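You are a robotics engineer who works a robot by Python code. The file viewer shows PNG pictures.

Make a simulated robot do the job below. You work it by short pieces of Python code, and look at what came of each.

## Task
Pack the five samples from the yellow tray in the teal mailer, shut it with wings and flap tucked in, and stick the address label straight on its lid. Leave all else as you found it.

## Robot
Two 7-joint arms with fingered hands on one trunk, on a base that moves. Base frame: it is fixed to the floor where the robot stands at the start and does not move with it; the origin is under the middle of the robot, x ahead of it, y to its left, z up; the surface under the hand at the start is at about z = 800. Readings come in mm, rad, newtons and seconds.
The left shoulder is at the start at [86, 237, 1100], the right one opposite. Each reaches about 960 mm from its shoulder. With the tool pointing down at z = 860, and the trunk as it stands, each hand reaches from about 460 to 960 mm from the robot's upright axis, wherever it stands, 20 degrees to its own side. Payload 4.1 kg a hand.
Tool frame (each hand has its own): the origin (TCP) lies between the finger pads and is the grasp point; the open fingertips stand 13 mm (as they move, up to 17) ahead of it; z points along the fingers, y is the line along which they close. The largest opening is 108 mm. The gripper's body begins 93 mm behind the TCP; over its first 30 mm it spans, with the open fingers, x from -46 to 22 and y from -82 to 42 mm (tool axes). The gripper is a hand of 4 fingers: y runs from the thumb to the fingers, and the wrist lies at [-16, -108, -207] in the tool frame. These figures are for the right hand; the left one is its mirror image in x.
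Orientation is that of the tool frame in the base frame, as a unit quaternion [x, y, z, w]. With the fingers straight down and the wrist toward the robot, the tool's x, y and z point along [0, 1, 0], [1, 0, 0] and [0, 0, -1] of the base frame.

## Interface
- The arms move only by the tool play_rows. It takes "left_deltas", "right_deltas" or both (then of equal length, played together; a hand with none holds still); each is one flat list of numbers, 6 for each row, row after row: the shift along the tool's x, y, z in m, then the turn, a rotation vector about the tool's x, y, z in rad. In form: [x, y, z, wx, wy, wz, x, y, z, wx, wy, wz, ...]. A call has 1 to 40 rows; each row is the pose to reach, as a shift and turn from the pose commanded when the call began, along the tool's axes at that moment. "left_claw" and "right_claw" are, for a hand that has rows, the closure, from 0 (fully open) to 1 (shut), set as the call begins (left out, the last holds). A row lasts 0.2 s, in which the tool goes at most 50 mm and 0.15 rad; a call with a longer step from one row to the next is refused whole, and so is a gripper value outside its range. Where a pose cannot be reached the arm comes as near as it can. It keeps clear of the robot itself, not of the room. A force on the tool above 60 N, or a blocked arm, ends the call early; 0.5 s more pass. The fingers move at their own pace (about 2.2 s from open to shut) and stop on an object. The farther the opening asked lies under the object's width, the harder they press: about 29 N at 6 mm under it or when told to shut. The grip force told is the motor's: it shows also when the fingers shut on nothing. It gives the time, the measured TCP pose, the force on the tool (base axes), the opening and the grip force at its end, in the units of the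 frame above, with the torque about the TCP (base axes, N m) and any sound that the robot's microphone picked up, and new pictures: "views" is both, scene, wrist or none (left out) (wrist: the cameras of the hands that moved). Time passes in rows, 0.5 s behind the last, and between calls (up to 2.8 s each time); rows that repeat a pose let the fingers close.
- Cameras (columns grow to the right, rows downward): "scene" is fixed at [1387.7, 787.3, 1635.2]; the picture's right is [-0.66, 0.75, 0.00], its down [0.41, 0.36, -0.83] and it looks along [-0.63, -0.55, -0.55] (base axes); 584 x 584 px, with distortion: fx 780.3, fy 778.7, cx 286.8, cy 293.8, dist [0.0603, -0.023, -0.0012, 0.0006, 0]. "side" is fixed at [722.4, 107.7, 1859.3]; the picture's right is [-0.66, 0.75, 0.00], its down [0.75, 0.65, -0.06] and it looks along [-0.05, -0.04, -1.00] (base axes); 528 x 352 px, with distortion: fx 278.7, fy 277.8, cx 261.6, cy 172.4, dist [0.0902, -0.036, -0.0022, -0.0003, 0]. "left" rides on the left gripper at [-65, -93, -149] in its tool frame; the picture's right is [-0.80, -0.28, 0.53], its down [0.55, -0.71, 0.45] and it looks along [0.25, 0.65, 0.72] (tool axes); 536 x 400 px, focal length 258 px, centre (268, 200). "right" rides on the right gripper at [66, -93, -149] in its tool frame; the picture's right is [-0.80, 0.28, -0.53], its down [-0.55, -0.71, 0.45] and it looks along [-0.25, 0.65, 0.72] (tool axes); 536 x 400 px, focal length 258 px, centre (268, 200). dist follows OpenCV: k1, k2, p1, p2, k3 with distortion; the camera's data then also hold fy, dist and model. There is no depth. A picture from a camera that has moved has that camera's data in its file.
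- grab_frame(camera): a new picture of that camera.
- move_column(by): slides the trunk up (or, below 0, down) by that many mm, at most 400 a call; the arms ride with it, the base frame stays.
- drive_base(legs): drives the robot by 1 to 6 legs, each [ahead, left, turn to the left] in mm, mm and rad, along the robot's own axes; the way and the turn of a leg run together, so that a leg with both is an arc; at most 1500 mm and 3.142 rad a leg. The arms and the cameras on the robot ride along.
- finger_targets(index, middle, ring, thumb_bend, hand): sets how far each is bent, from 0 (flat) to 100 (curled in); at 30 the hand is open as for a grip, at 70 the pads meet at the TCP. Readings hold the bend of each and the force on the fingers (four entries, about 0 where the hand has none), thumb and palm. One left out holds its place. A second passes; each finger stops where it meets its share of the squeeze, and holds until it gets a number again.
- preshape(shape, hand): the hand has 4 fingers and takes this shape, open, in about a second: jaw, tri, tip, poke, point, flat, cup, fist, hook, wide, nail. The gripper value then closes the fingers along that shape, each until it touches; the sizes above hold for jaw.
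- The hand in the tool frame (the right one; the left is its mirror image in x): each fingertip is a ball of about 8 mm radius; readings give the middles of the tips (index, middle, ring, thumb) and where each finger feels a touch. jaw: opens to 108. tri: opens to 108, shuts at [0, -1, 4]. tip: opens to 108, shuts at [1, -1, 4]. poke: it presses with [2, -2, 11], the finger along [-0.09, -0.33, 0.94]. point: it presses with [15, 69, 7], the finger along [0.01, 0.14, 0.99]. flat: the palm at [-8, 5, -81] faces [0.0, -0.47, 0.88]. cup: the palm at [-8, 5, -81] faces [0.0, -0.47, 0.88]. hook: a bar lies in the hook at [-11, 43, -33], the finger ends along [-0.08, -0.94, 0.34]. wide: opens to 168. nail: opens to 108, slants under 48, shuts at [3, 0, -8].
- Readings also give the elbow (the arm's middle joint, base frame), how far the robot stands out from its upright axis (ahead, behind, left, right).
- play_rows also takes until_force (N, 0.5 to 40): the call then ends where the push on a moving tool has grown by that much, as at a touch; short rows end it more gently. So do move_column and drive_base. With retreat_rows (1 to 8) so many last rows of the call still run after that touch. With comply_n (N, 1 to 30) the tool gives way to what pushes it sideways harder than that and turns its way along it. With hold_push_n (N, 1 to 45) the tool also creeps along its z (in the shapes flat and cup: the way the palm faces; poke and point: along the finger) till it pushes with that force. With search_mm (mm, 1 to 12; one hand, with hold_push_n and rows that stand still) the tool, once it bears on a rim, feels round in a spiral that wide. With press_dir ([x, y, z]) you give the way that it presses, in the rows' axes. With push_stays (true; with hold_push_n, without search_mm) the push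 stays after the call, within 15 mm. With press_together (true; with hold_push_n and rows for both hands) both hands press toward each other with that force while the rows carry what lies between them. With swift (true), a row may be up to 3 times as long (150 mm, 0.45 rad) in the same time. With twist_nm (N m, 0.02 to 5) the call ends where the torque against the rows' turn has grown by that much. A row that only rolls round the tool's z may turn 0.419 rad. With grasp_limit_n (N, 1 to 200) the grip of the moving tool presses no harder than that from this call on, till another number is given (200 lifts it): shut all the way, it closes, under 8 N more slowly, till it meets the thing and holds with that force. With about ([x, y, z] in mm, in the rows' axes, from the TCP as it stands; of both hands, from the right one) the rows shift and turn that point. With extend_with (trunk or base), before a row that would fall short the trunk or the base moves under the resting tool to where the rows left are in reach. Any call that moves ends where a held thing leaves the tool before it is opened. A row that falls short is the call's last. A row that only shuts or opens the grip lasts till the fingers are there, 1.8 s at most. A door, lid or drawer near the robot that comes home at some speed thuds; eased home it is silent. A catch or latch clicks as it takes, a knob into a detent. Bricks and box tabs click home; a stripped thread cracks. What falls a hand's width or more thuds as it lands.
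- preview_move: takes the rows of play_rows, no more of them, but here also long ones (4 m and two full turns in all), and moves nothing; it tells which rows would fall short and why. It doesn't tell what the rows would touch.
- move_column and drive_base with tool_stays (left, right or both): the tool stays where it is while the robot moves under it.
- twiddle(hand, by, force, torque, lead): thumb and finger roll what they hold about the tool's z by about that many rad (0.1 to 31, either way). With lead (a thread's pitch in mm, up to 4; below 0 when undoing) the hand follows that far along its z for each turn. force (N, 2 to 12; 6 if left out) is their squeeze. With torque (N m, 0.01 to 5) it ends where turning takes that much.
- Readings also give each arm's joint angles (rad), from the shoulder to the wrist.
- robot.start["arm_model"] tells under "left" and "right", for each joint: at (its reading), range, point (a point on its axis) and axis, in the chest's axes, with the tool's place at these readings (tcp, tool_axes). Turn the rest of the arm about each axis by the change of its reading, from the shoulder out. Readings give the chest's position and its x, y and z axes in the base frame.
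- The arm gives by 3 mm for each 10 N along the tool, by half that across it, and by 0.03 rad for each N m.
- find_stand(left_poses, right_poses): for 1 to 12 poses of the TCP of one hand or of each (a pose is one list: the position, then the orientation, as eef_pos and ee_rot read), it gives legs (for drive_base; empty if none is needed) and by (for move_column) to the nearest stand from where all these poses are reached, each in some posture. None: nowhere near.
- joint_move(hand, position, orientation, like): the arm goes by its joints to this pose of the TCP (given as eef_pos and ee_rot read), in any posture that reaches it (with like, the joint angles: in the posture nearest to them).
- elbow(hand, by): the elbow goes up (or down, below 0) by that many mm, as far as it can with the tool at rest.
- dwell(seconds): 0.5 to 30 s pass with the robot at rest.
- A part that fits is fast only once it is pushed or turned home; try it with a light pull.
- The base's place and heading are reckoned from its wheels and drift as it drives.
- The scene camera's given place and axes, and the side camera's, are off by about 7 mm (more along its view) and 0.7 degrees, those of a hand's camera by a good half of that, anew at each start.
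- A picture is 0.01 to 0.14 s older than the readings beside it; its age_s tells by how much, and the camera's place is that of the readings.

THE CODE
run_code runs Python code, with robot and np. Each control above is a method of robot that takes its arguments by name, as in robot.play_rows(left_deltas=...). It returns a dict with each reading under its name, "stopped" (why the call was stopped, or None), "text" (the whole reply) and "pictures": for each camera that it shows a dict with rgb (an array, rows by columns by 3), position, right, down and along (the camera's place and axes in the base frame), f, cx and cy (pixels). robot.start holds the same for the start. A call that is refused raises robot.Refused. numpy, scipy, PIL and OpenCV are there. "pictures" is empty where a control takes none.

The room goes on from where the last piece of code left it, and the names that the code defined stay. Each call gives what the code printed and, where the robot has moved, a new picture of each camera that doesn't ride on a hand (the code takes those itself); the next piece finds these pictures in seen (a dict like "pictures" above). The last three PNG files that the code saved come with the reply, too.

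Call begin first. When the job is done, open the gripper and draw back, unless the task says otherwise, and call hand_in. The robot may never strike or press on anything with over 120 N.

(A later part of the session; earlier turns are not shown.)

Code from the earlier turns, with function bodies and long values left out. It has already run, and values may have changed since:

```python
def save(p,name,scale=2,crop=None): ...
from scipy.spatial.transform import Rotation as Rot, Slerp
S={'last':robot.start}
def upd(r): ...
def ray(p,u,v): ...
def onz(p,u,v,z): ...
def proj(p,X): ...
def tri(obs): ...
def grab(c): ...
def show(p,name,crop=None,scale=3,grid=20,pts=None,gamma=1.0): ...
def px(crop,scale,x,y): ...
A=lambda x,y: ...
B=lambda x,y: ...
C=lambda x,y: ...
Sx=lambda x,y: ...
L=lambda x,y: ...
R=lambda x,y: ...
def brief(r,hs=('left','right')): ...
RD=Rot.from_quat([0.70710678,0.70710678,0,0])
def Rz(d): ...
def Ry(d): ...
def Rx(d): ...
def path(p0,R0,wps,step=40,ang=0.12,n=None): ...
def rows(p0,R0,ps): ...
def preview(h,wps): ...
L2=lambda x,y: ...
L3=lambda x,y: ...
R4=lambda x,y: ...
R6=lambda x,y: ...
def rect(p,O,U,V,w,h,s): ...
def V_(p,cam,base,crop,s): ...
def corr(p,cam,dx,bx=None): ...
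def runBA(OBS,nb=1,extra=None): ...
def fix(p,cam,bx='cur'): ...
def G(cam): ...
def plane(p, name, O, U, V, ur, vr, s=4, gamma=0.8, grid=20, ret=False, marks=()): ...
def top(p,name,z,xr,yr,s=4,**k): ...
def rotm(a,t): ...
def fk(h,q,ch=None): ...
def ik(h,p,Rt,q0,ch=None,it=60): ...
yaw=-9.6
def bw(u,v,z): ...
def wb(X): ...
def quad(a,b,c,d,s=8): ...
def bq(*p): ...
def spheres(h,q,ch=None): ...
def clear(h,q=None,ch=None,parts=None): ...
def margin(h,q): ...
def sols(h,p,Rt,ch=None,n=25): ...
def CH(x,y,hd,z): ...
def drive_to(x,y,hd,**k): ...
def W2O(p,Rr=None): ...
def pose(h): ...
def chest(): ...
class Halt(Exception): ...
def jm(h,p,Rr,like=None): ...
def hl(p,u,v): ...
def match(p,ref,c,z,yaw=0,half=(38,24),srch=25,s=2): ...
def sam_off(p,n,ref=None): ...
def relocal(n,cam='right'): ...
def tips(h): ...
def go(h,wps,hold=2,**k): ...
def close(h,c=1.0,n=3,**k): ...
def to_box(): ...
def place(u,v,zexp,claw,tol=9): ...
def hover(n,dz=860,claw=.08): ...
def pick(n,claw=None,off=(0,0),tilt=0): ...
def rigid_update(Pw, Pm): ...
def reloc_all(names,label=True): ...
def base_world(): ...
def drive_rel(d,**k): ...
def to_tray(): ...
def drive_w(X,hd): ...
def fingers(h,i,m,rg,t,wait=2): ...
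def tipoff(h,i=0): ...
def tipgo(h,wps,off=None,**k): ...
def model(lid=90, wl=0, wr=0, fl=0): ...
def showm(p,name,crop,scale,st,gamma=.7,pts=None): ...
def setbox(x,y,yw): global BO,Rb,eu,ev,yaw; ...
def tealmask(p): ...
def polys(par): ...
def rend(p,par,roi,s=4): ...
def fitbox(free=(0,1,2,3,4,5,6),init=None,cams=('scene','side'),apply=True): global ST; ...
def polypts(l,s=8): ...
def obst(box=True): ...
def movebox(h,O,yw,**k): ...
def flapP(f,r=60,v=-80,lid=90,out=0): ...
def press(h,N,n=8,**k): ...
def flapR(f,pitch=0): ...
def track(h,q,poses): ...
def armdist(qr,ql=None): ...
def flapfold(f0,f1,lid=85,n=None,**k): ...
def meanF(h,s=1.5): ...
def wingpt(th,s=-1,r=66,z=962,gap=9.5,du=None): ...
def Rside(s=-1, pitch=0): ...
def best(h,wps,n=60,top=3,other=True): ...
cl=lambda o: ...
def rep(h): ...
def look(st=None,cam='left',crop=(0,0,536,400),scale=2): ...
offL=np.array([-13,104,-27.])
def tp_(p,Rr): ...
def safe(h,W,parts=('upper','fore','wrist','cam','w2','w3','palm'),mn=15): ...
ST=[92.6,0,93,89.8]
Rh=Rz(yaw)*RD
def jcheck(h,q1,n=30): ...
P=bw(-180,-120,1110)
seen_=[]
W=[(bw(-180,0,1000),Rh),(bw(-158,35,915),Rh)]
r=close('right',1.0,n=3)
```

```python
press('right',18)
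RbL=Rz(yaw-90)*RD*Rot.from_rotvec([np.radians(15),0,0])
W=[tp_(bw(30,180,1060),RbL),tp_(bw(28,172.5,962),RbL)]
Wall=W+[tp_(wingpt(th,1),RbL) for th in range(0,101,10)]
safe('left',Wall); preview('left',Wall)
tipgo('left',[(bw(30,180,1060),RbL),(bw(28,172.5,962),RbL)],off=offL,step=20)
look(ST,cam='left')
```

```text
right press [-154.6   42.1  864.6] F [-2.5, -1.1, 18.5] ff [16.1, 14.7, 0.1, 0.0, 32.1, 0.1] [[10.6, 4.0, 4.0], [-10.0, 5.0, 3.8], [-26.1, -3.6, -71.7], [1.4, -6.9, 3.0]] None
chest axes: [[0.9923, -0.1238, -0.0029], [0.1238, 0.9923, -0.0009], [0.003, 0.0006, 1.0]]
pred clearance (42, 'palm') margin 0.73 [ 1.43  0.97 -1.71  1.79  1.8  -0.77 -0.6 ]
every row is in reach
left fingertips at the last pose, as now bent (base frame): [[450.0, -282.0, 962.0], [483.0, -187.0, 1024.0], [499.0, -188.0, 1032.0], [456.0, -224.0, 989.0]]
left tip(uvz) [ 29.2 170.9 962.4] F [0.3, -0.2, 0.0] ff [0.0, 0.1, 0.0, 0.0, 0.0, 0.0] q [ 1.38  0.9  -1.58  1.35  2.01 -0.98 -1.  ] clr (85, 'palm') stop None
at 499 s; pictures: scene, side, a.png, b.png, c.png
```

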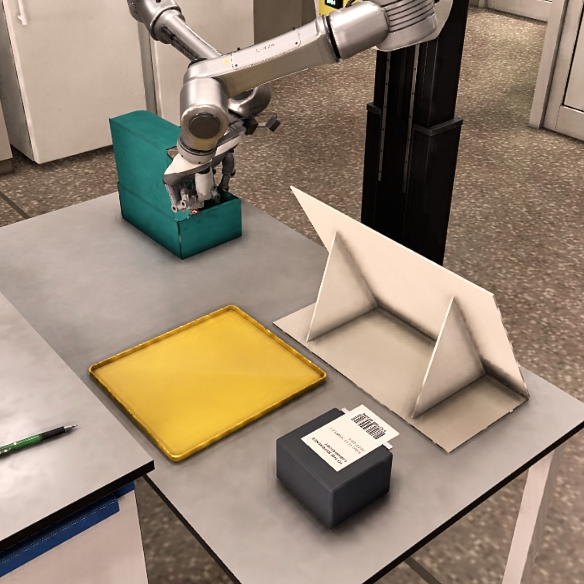

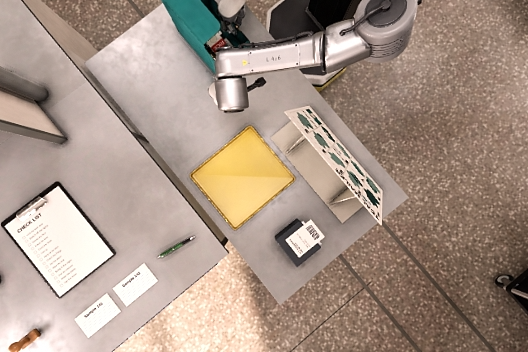

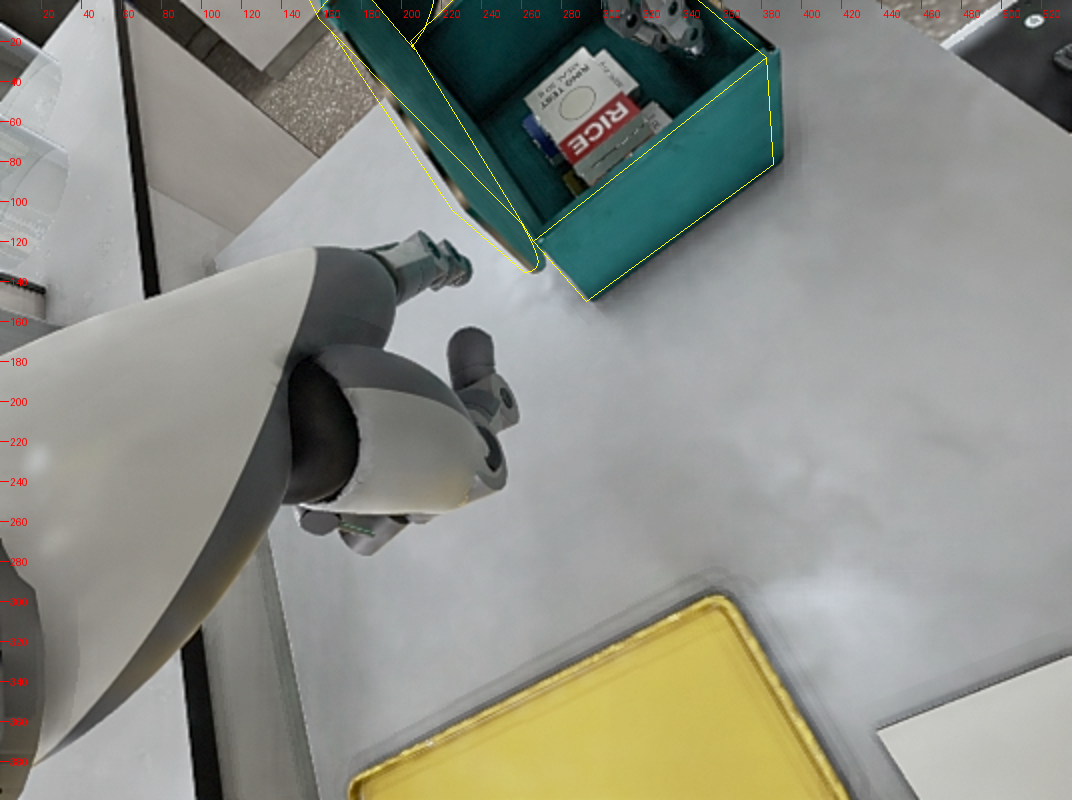

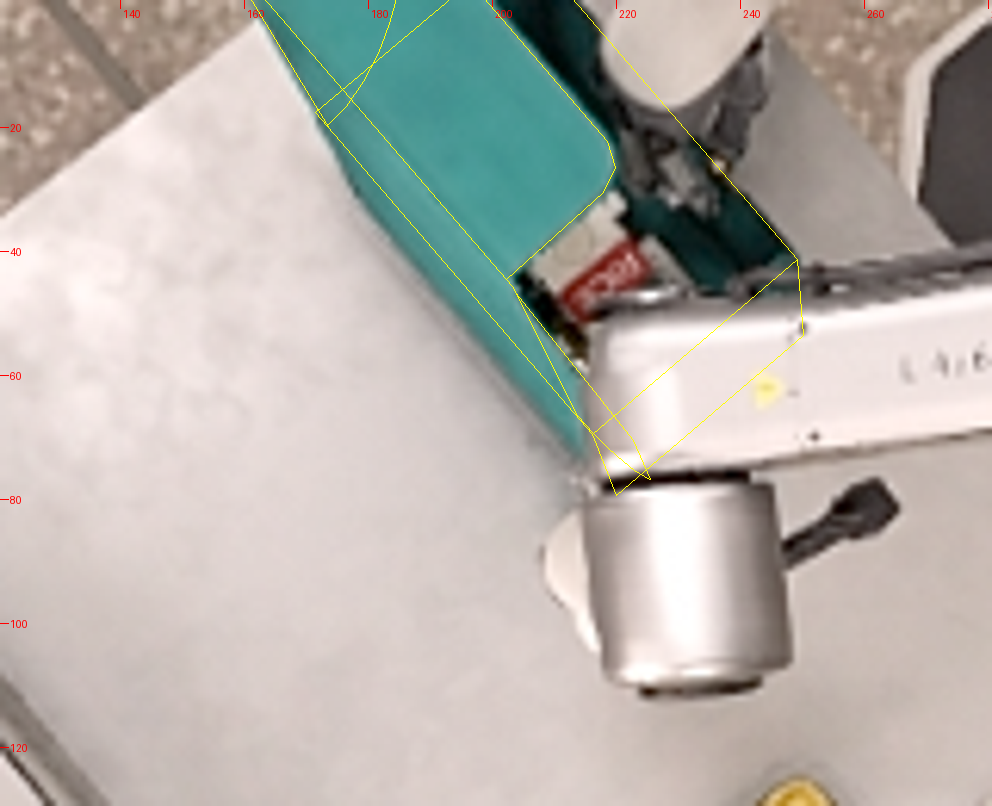

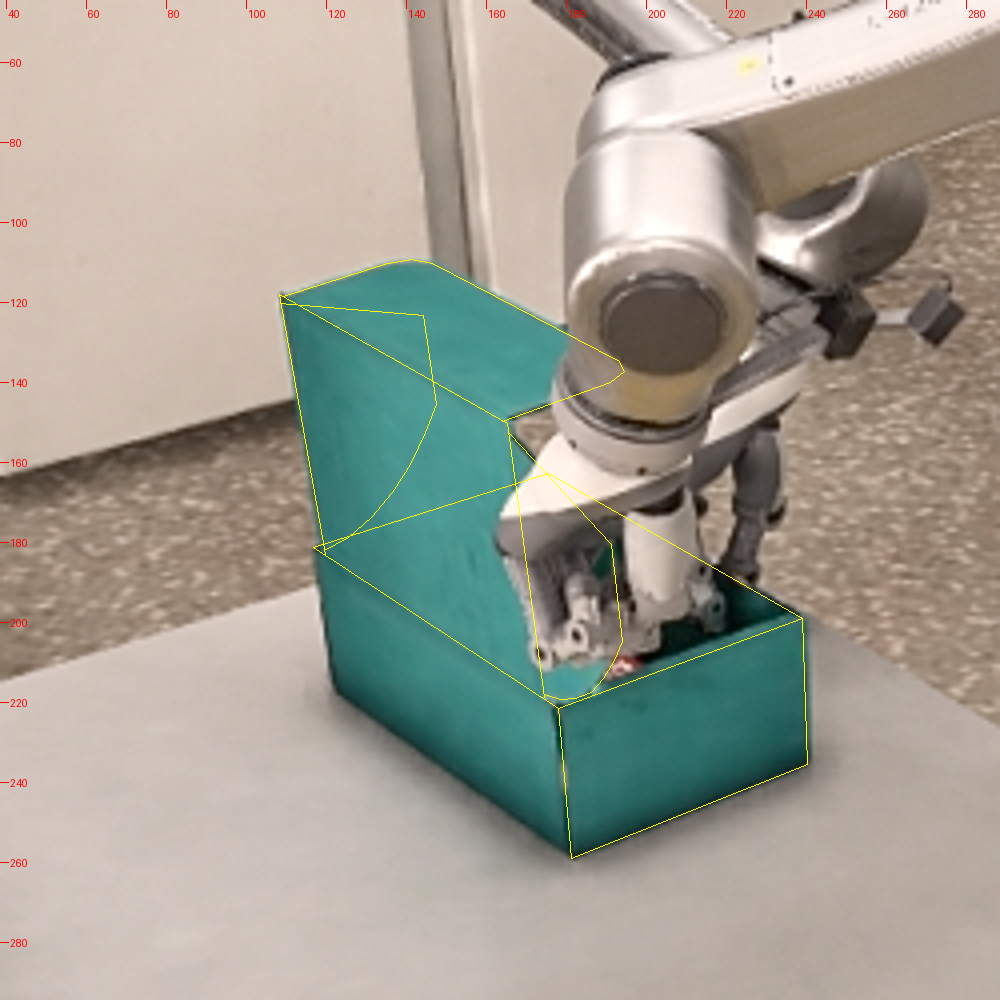

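```python
for ths in ([0,8,15],[22,30],[38,45]):
    tipgo('left',[(wingpt(th,1),RbL) for th in ths],off=offL,step=5,until_force=5)
print(S['last']['right_wrist_force'])
showm(G('right'),'a.png',(0,0,536,400),2,[ST[0]-4,45,ST[2],ST[3]])
showm(G('left'),'b.png',(0,0,536,400),2,[ST[0]-4,45,ST[2],ST[3]])
p=G('scene');q=proj(p,bw(-50,0,940))[0]; x0=int(max(0,q[0]-125));y0=int(max(0,q[1]-125)); showm(p,'c.png',(x0,y0,x0+250,y0+250),4,[ST[0]-4,45,ST[2],ST[3]])
```

```text
left tip(uvz) [-11.8 174.3 962.9] F [1.0, -0.5, -0.7] ff [1.3, 0.0, 0.0, 0.0, 0.1, 0.0] q [ 1.37  1.   -1.62  1.57  1.94 -0.9  -0.89] clr (76, 'palm') stop None
left tip(uvz) [-33.4 164.6 963.7] F [3.2, 1.1, -0.6] ff [3.0, 0.0, 0.1, 0.0, 0.0, 0.0] q [ 1.41  1.03 -1.67  1.66  1.93 -0.86 -0.83] clr (71, 'palm') stop None
left tip(uvz) [-49.4 158.1 964.1] F [1.2, 0.9, 1.3] ff [1.8, 0.0, 0.0, 0.0, 0.0, 0.0] q [ 1.41  1.05 -1.68  1.72  1.9  -0.83 -0.78] clr (69, 'palm') stop None
[-1.2, -2.4, 17.9]
at 507 s; pictures: scene, side, a.png, b.png, c.png
```

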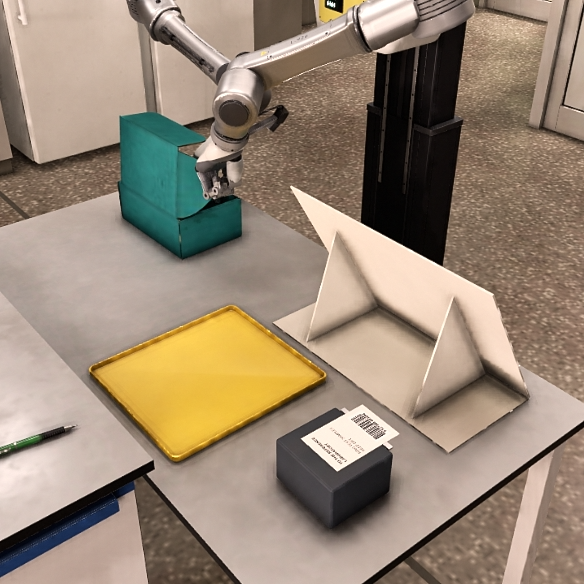

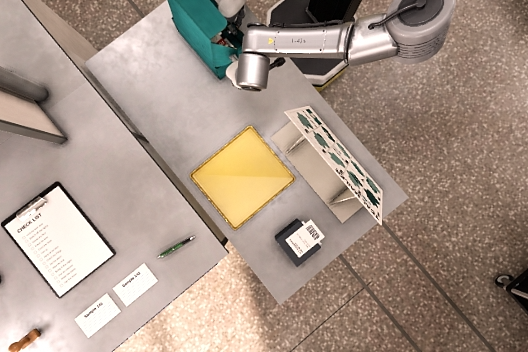

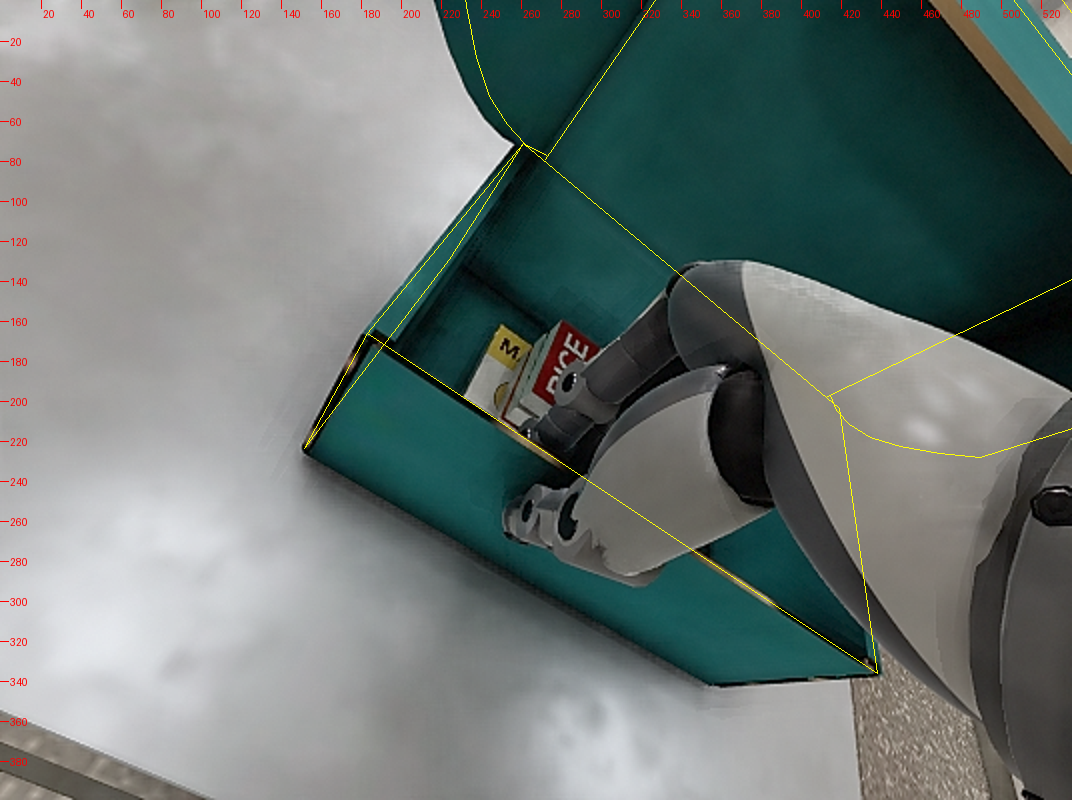

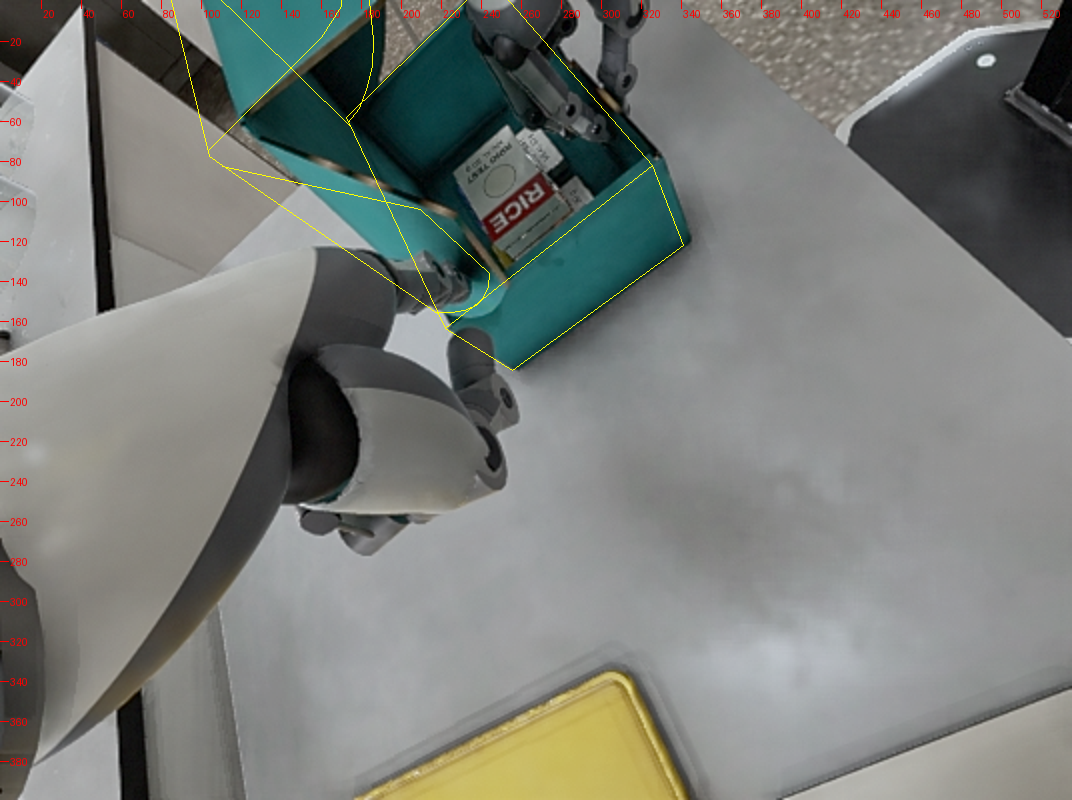

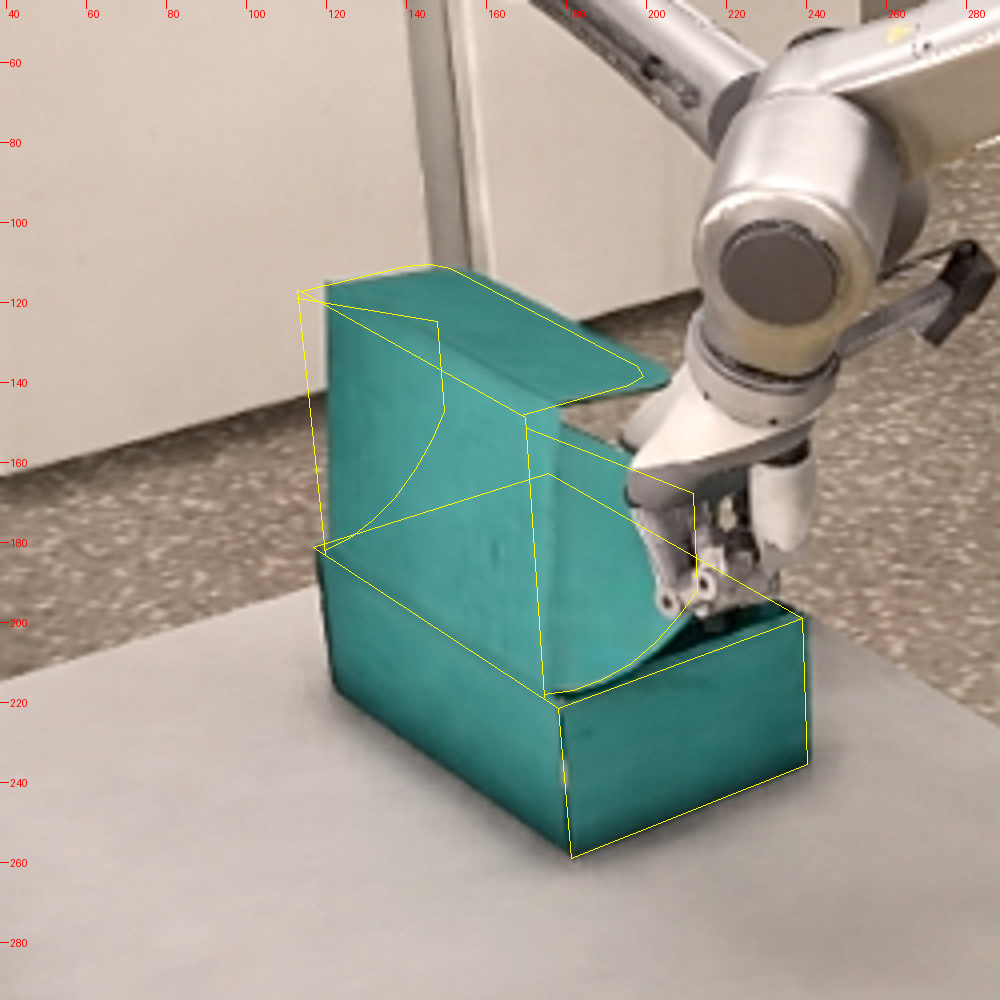

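```python
for ths in ([52,60],[68,75],[83,90]):
    tipgo('left',[(wingpt(th,1),RbL) for th in ths],off=offL,step=5,until_force=5)
print(S['last']['right_wrist_force'])
def look3(st,c1='right',c2='left'):
    showm(G(c1),'a.png',(0,0,536,400),2,st)
    showm(G(c2),'b.png',(0,0,536,400),2,st)
    p=G('scene');q=proj(p,bw(-50,0,940))[0]; x0=int(max(0,q[0]-125));y0=int(max(0,q[1]-125)); showm(p,'c.png',(x0,y0,x0+250,y0+250),4,st)
look3([90,90,93,90])
```

```text
left tip(uvz) [-61.7 146.4 963. ] F [1.9, 0.5, -1.0] ff [2.0, 0.1, 0.1, 0.1, 0.1, 0.0] q [ 1.42  1.04 -1.7   1.77  1.85 -0.81 -0.71] clr (62, 'palm') stop None
left tip(uvz) [-52.8 137.6 958.9] F [0.4, 0.7, 0.0] ff [0.8, 0.0, 0.1, 0.1, 0.0, 0.1] q [ 1.43  1.03 -1.7   1.8   1.83 -0.79 -0.66] clr (56, 'palm') stop None
left tip(uvz) [-73.7 124.1 958.1] F [0.8, 1.6, -0.5] ff [1.0, 0.0, 0.0, 0.1, 0.0, 0.1] q [ 1.46  1.01 -1.72  1.81  1.82 -0.77 -0.62] clr (51, 'palm') stop None
[-2.1, -1.7, 18.1]
at 514 s; pictures: scene, side, a.png, b.png, c.png
```

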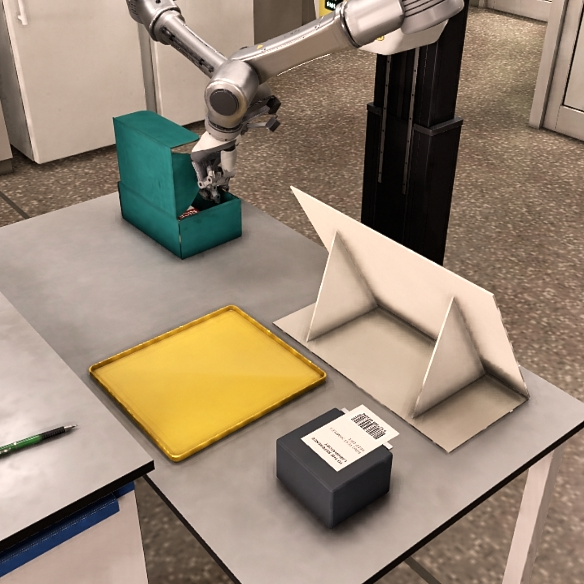

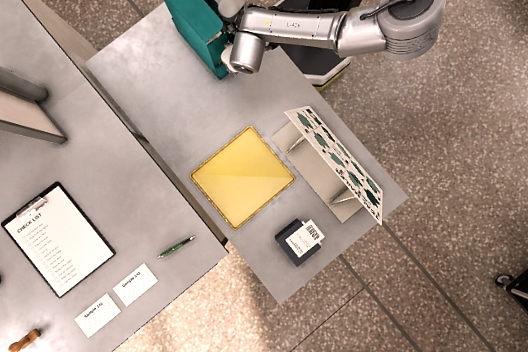

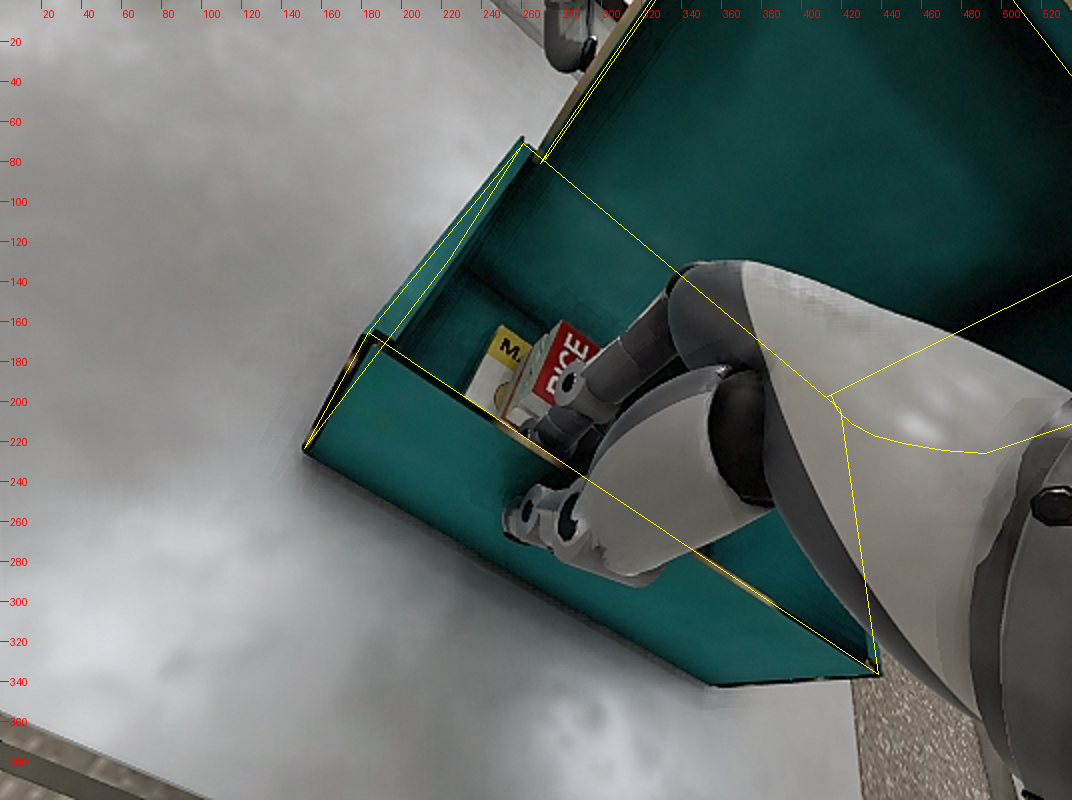

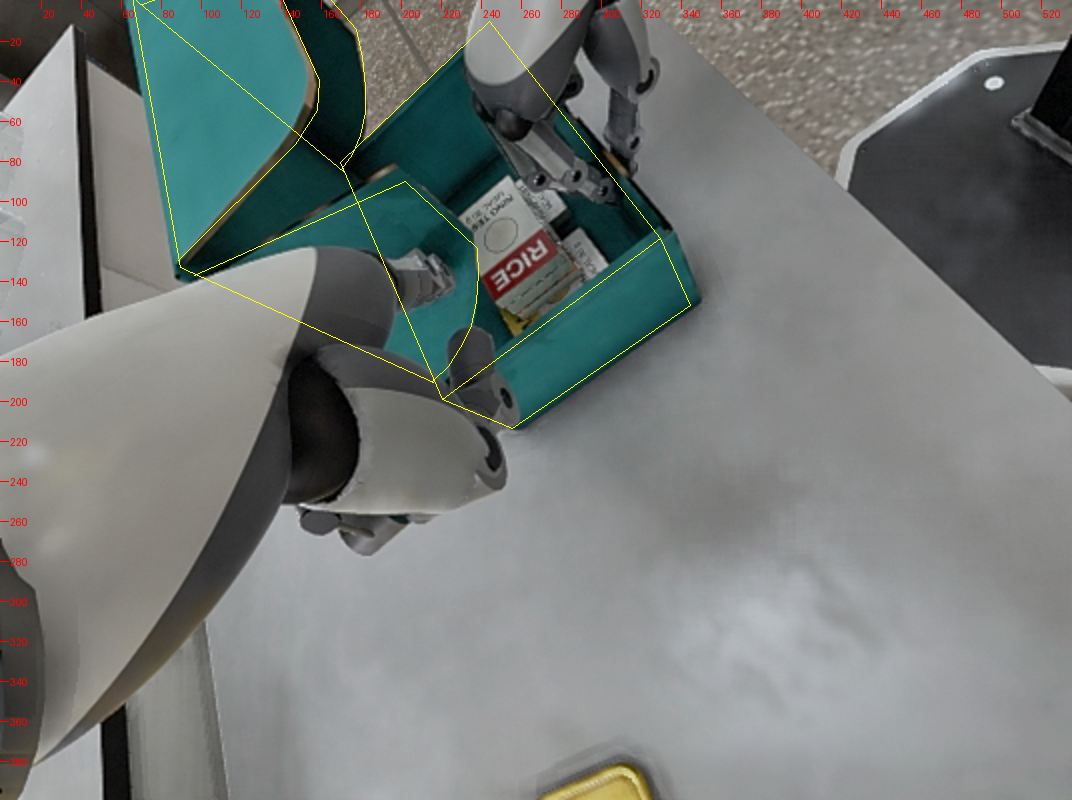

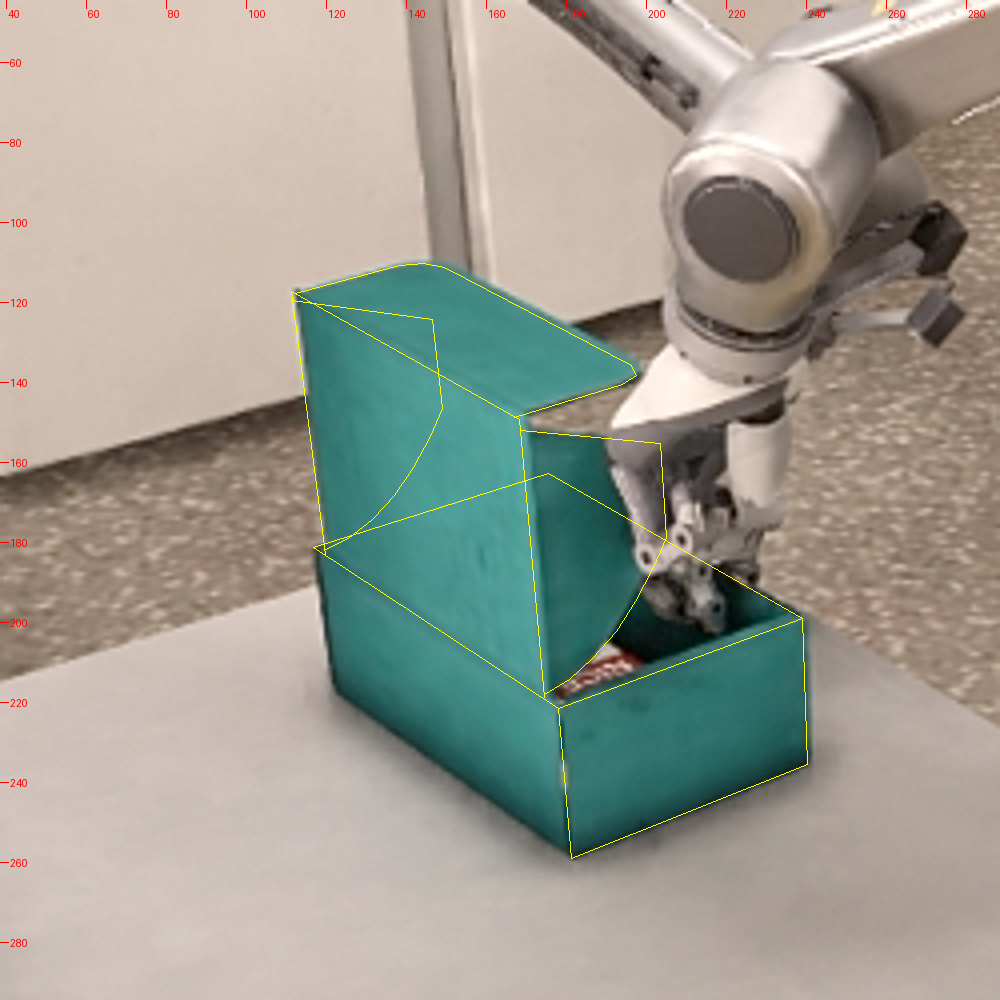

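```python
tipgo('left',[(wingpt(75,1),RbL),(wingpt(60,1),RbL),(wingpt(45,1),RbL),(bw(-38,180,964),RbL)],off=offL,step=8)
W=[tp_(bw(-30,185,1070),RbL)]
safe('left',W); go('left',W,step=25)
fitbox(free=(0,1,2,3,4),init={4:50})
obst()
look3(ST)
Rs=Rside(1,30)
W2=[(bw(-10,235,1090),Rside(1,80)),(bw(-6,185,1000),Rside(1,45)),(bw(-6,170,968),Rs),(bw(-6,94,968),Rs),(bw(-20,76,968),Rs)]
preview('left',W2)
try: safe('left',W2)
except Halt as e: print(e)
```

```text
left tip(uvz) [-38.7 180.5 962.7] F [0.3, 0.1, -0.7] ff [0.1, 0.1, 0.0, 0.1, 0.1, 0.0] q [ 1.43  1.07 -1.69  1.68  1.96 -0.85 -0.85] clr (71, 'wrist') stop None
pred clearance (80, 'w3') margin 0.79 [ 1.57  1.14 -1.62  1.68  2.07 -1.03 -0.86]
left p [ 519.4 -121.  1070.3] err [ 1.1 -1.3 -0.5] [0.4 0.  0.1] F [-0.4, -0.2, 0.3] open 50.5 grip 0.0 ff [0.0, 0.0, 0.1, 0.1, 0.1, 0.1] q [ 1.57  1.15 -1.61  1.7   2.06 -1.04 -0.84] clr (132, 'palm') stop: None
fit x,y,yaw,lid,wl,wr,fl [ 494.3 -411.8   -7.9   90.1   62.3   93.    89.8]
every row is in reach
left fingertips at the last pose, as now bent (base frame): [[595.0, -309.0, 993.0], [488.0, -255.0, 989.0], [487.0, -241.0, 979.0], [532.0, -293.0, 998.0]]
pred clearance (-3, 'palm') margin 0.38 [ 0.65  0.85 -1.13  1.8   0.2  -0.27  2.06]
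clearance
at 519 s; pictures: scene, side, a.png, b.png, c.png
```

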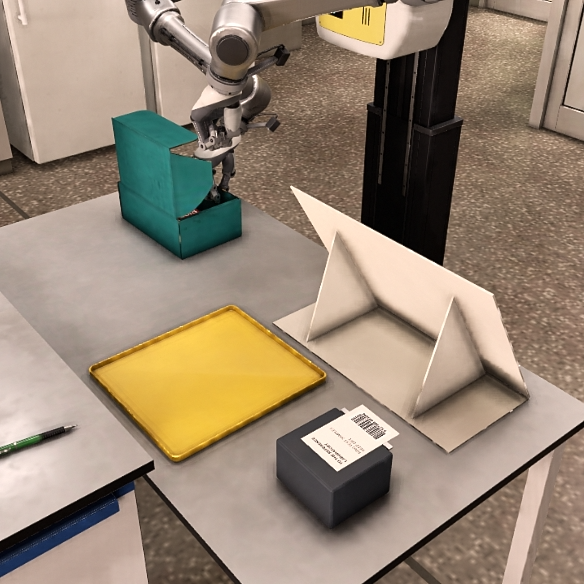

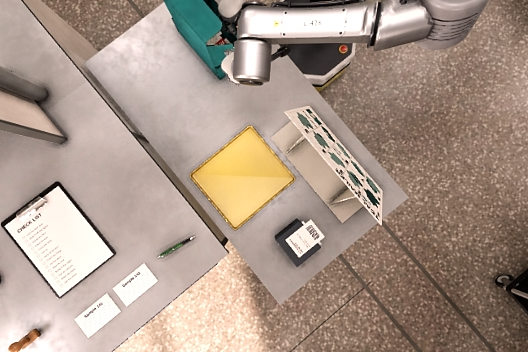

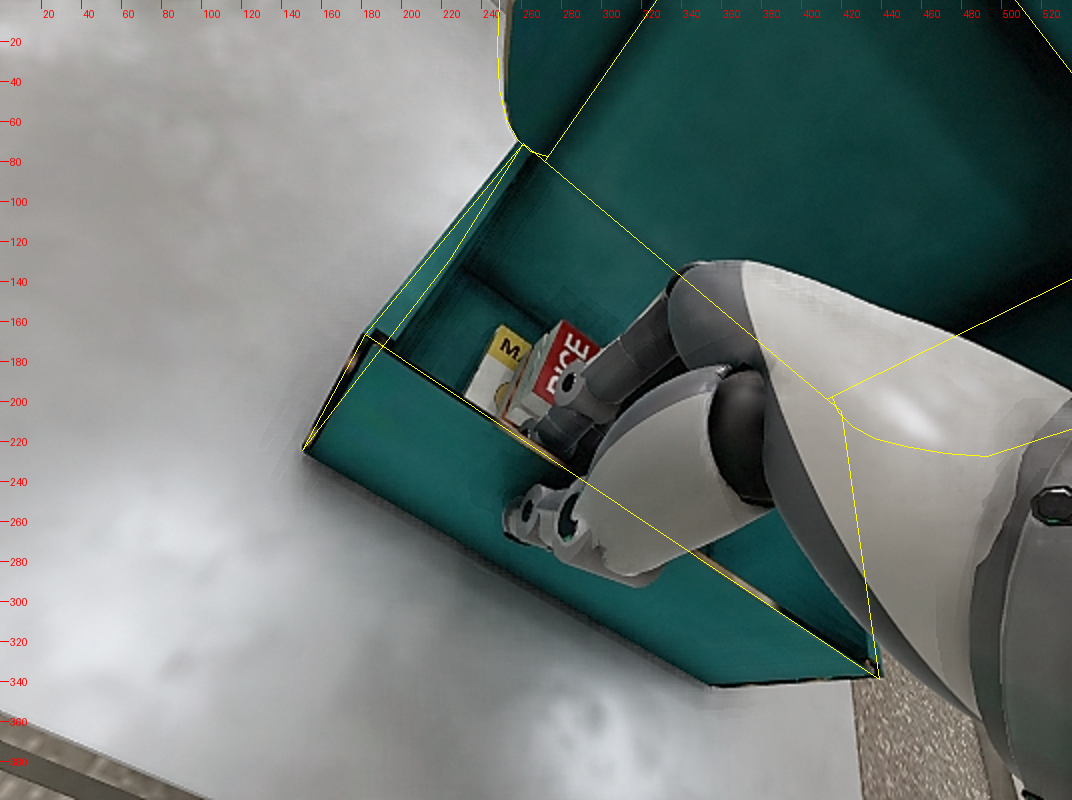

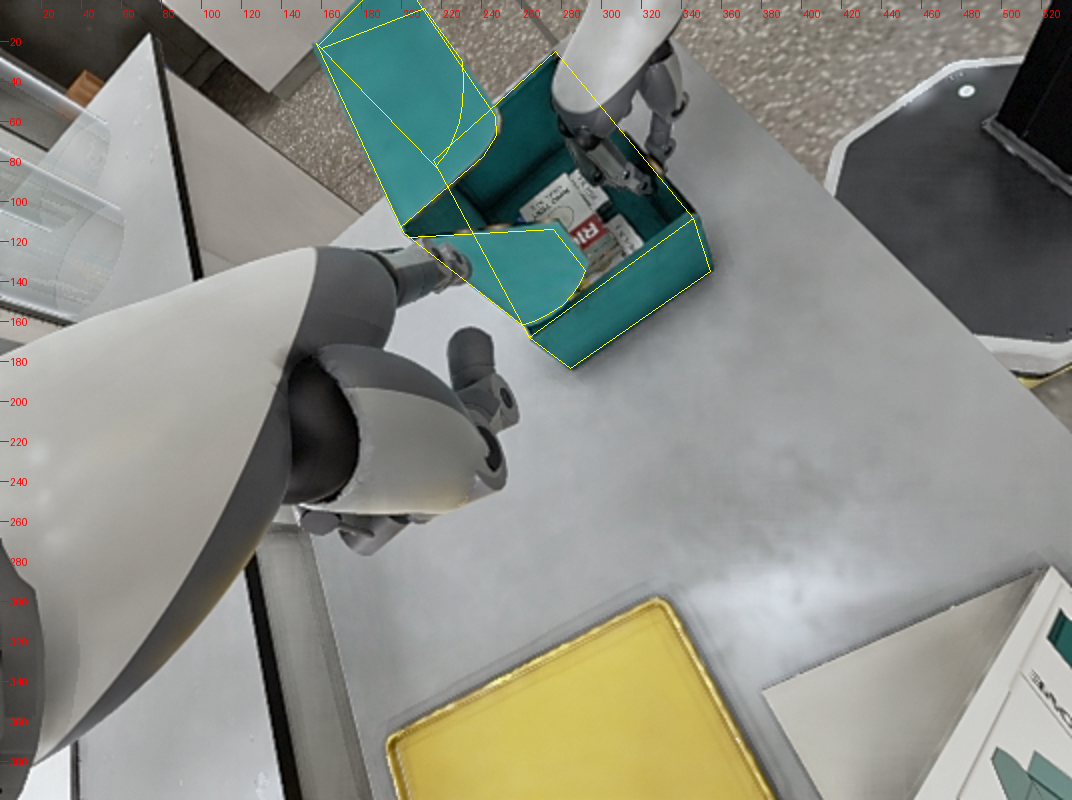

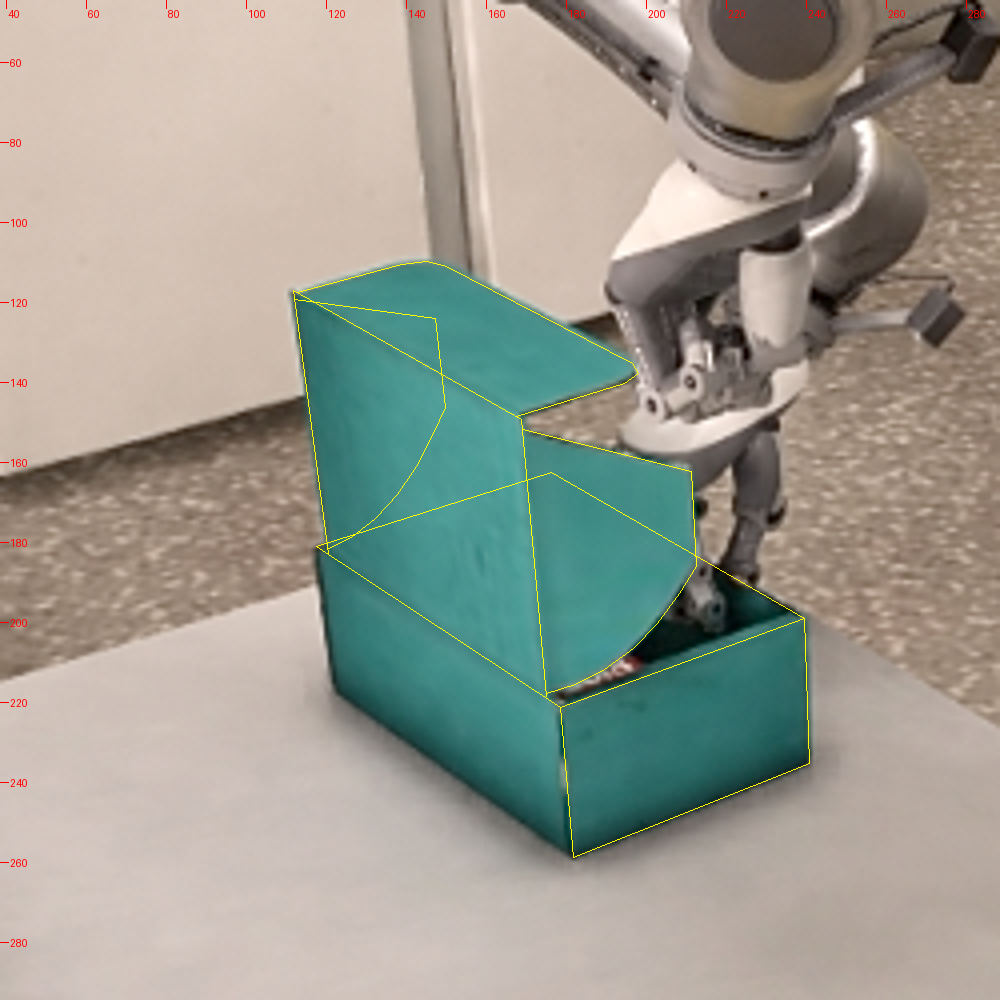

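```python
setbox(495.3,-411.9,-7.8); ST=[90.3,62,93,89.8]; obst()
upd(robot.preshape(shape='jaw',hand='left'))
close('left',cl(62),n=6)
Rs=Rside(1,30)
W2=[(bw(-10,235,1090),Rside(1,80)),(bw(-6,185,1010),Rside(1,50)),(bw(-6,160,972),Rs)]
safe('left',W2)
t=track('left',S['last']['left_joint angles'],path(*pose('left'),W2+[(bw(-20,76,968),Rs)],step=20)); print(min(armdist(S['last']['right_joint angles'],x) for x in t))
go('left',W2,step=25)
print(wb(tips('left')[0]),[wb(x).round() for x in tips('left')])
look3(ST)
```

```text
left claw 0.42592592592592593 p [ 519.5 -121.  1070.2] open 62.3 grip 0.1 ff [0.0, 0.0, 0.0, 0.0, 0.0, 0.1] F [-0.2, -0.7, 0.0] stop None
pred clearance (35, 'wrist') margin 0.38 [ 0.67  1.02 -1.17  1.74  0.26 -0.07  2.08]
(117, 'cam', 'w2')
left p [ 511.6 -254.8  972.2] err [ 0.5 -2.3  0.2] [-0.2 -0.1 -0.1] F [0.1, -0.5, -0.8] open 62.1 grip 0.0 ff [0.0, 0.0, 0.1, 0.1, 0.0, 0.0] q [ 0.65  1.01 -1.14  1.76  0.32 -0.09  2.  ] clr (40, 'wrist') stop: None
[ 32.87 149.97 977.36] [array([ 33., 150., 977.]), array([ 33., 157., 961.]), array([ 35., 170., 948.]), array([-44., 157., 967.])]
at 528 s; pictures: scene, side, a.png, b.png, c.png
```

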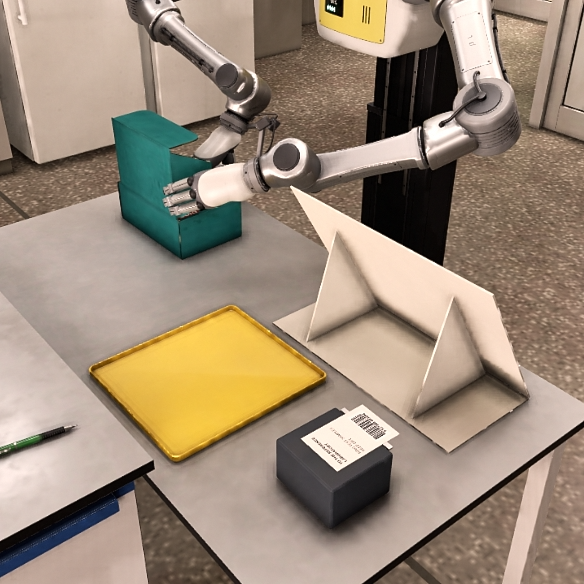

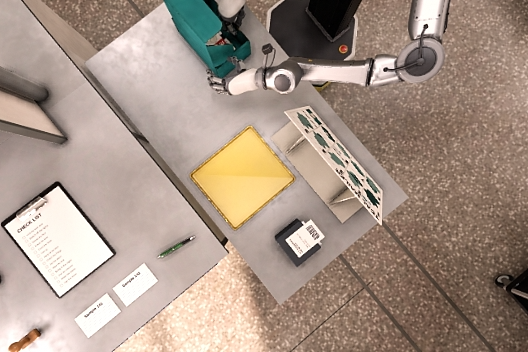

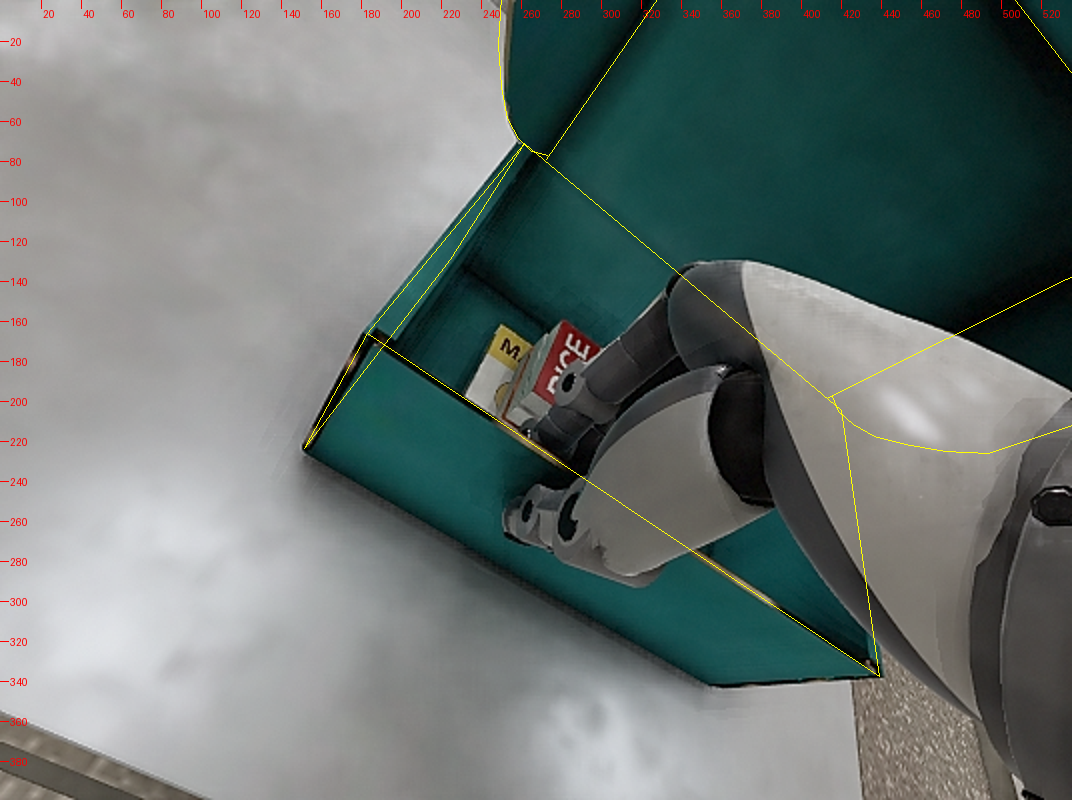

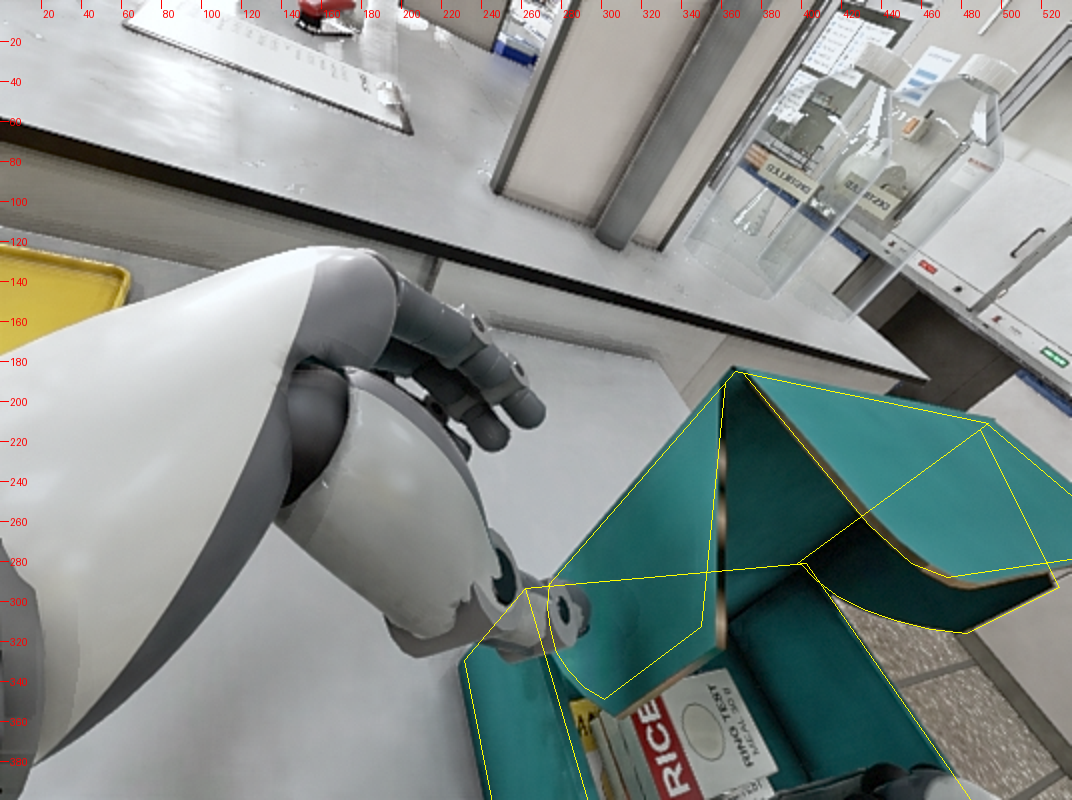

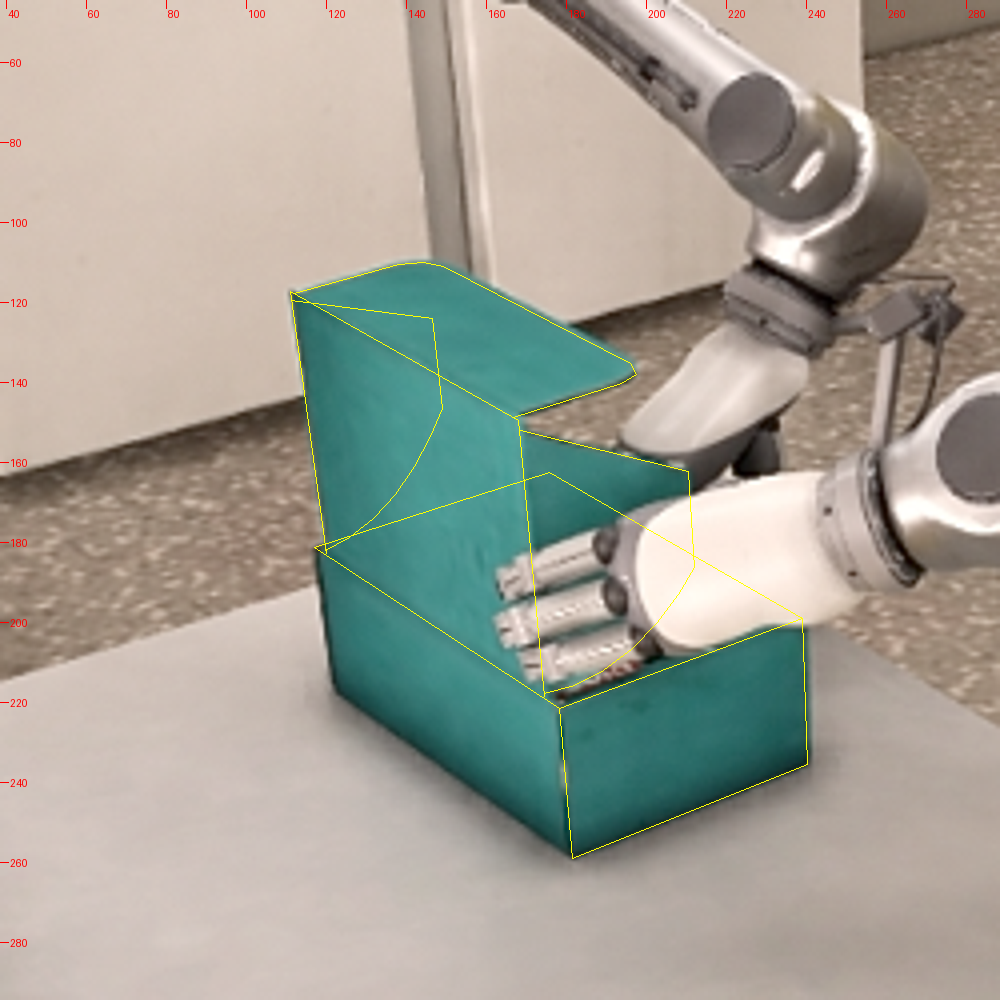

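```python
def ttips(h): return [wb(x).round() for x in tips(h)]
go('left',[(bw(-12,125,970),Rs),(bw(-14,102,970),Rs)],step=6,until_force=5)
print(ttips('left'))
go('left',[(bw(-19,102,970),Rs)],step=3,hold=5,claw=cl(44))
print(ttips('left'), S['last']['right_wrist_force'])
look3([90,115,93,90])
```

```text
left p [ 494.9 -307.2  971.4] err [-0.4  1.7  1.4] [-0.2 -0.1 -0.2] F [-0.2, 2.8, 0.3] open 62.1 grip 0.2 ff [0.1, 0.0, 0.0, 0.0, 1.4, 0.1] q [ 0.65  0.91 -1.14  1.78  0.19 -0.2   2.09] clr (22, 'palm') stop: None
[array([ 23.,  96., 977.]), array([ 24., 103., 960.]), array([ 26., 116., 947.]), array([-53., 103., 966.])]
left p [ 491.  -307.2  968.7] err [ 0.6  1.1 -1.3] [0.1 0.1 0.4] F [0.3, 1.6, 0.8] open 45.5 grip 0.1 ff [0.0, 0.1, 0.0, 0.0, 1.1, 0.0] q [ 0.64  0.91 -1.13  1.8   0.19 -0.23  2.09] clr (19, 'palm') stop: None
[array([ 12.,  96., 973.]), array([ 11., 105., 957.]), array([ 11., 115., 944.]), array([-52., 103., 965.])] [-1.3, 0.6, 17.2]
at 534 s; pictures: scene, side, a.png, b.png, c.png
```

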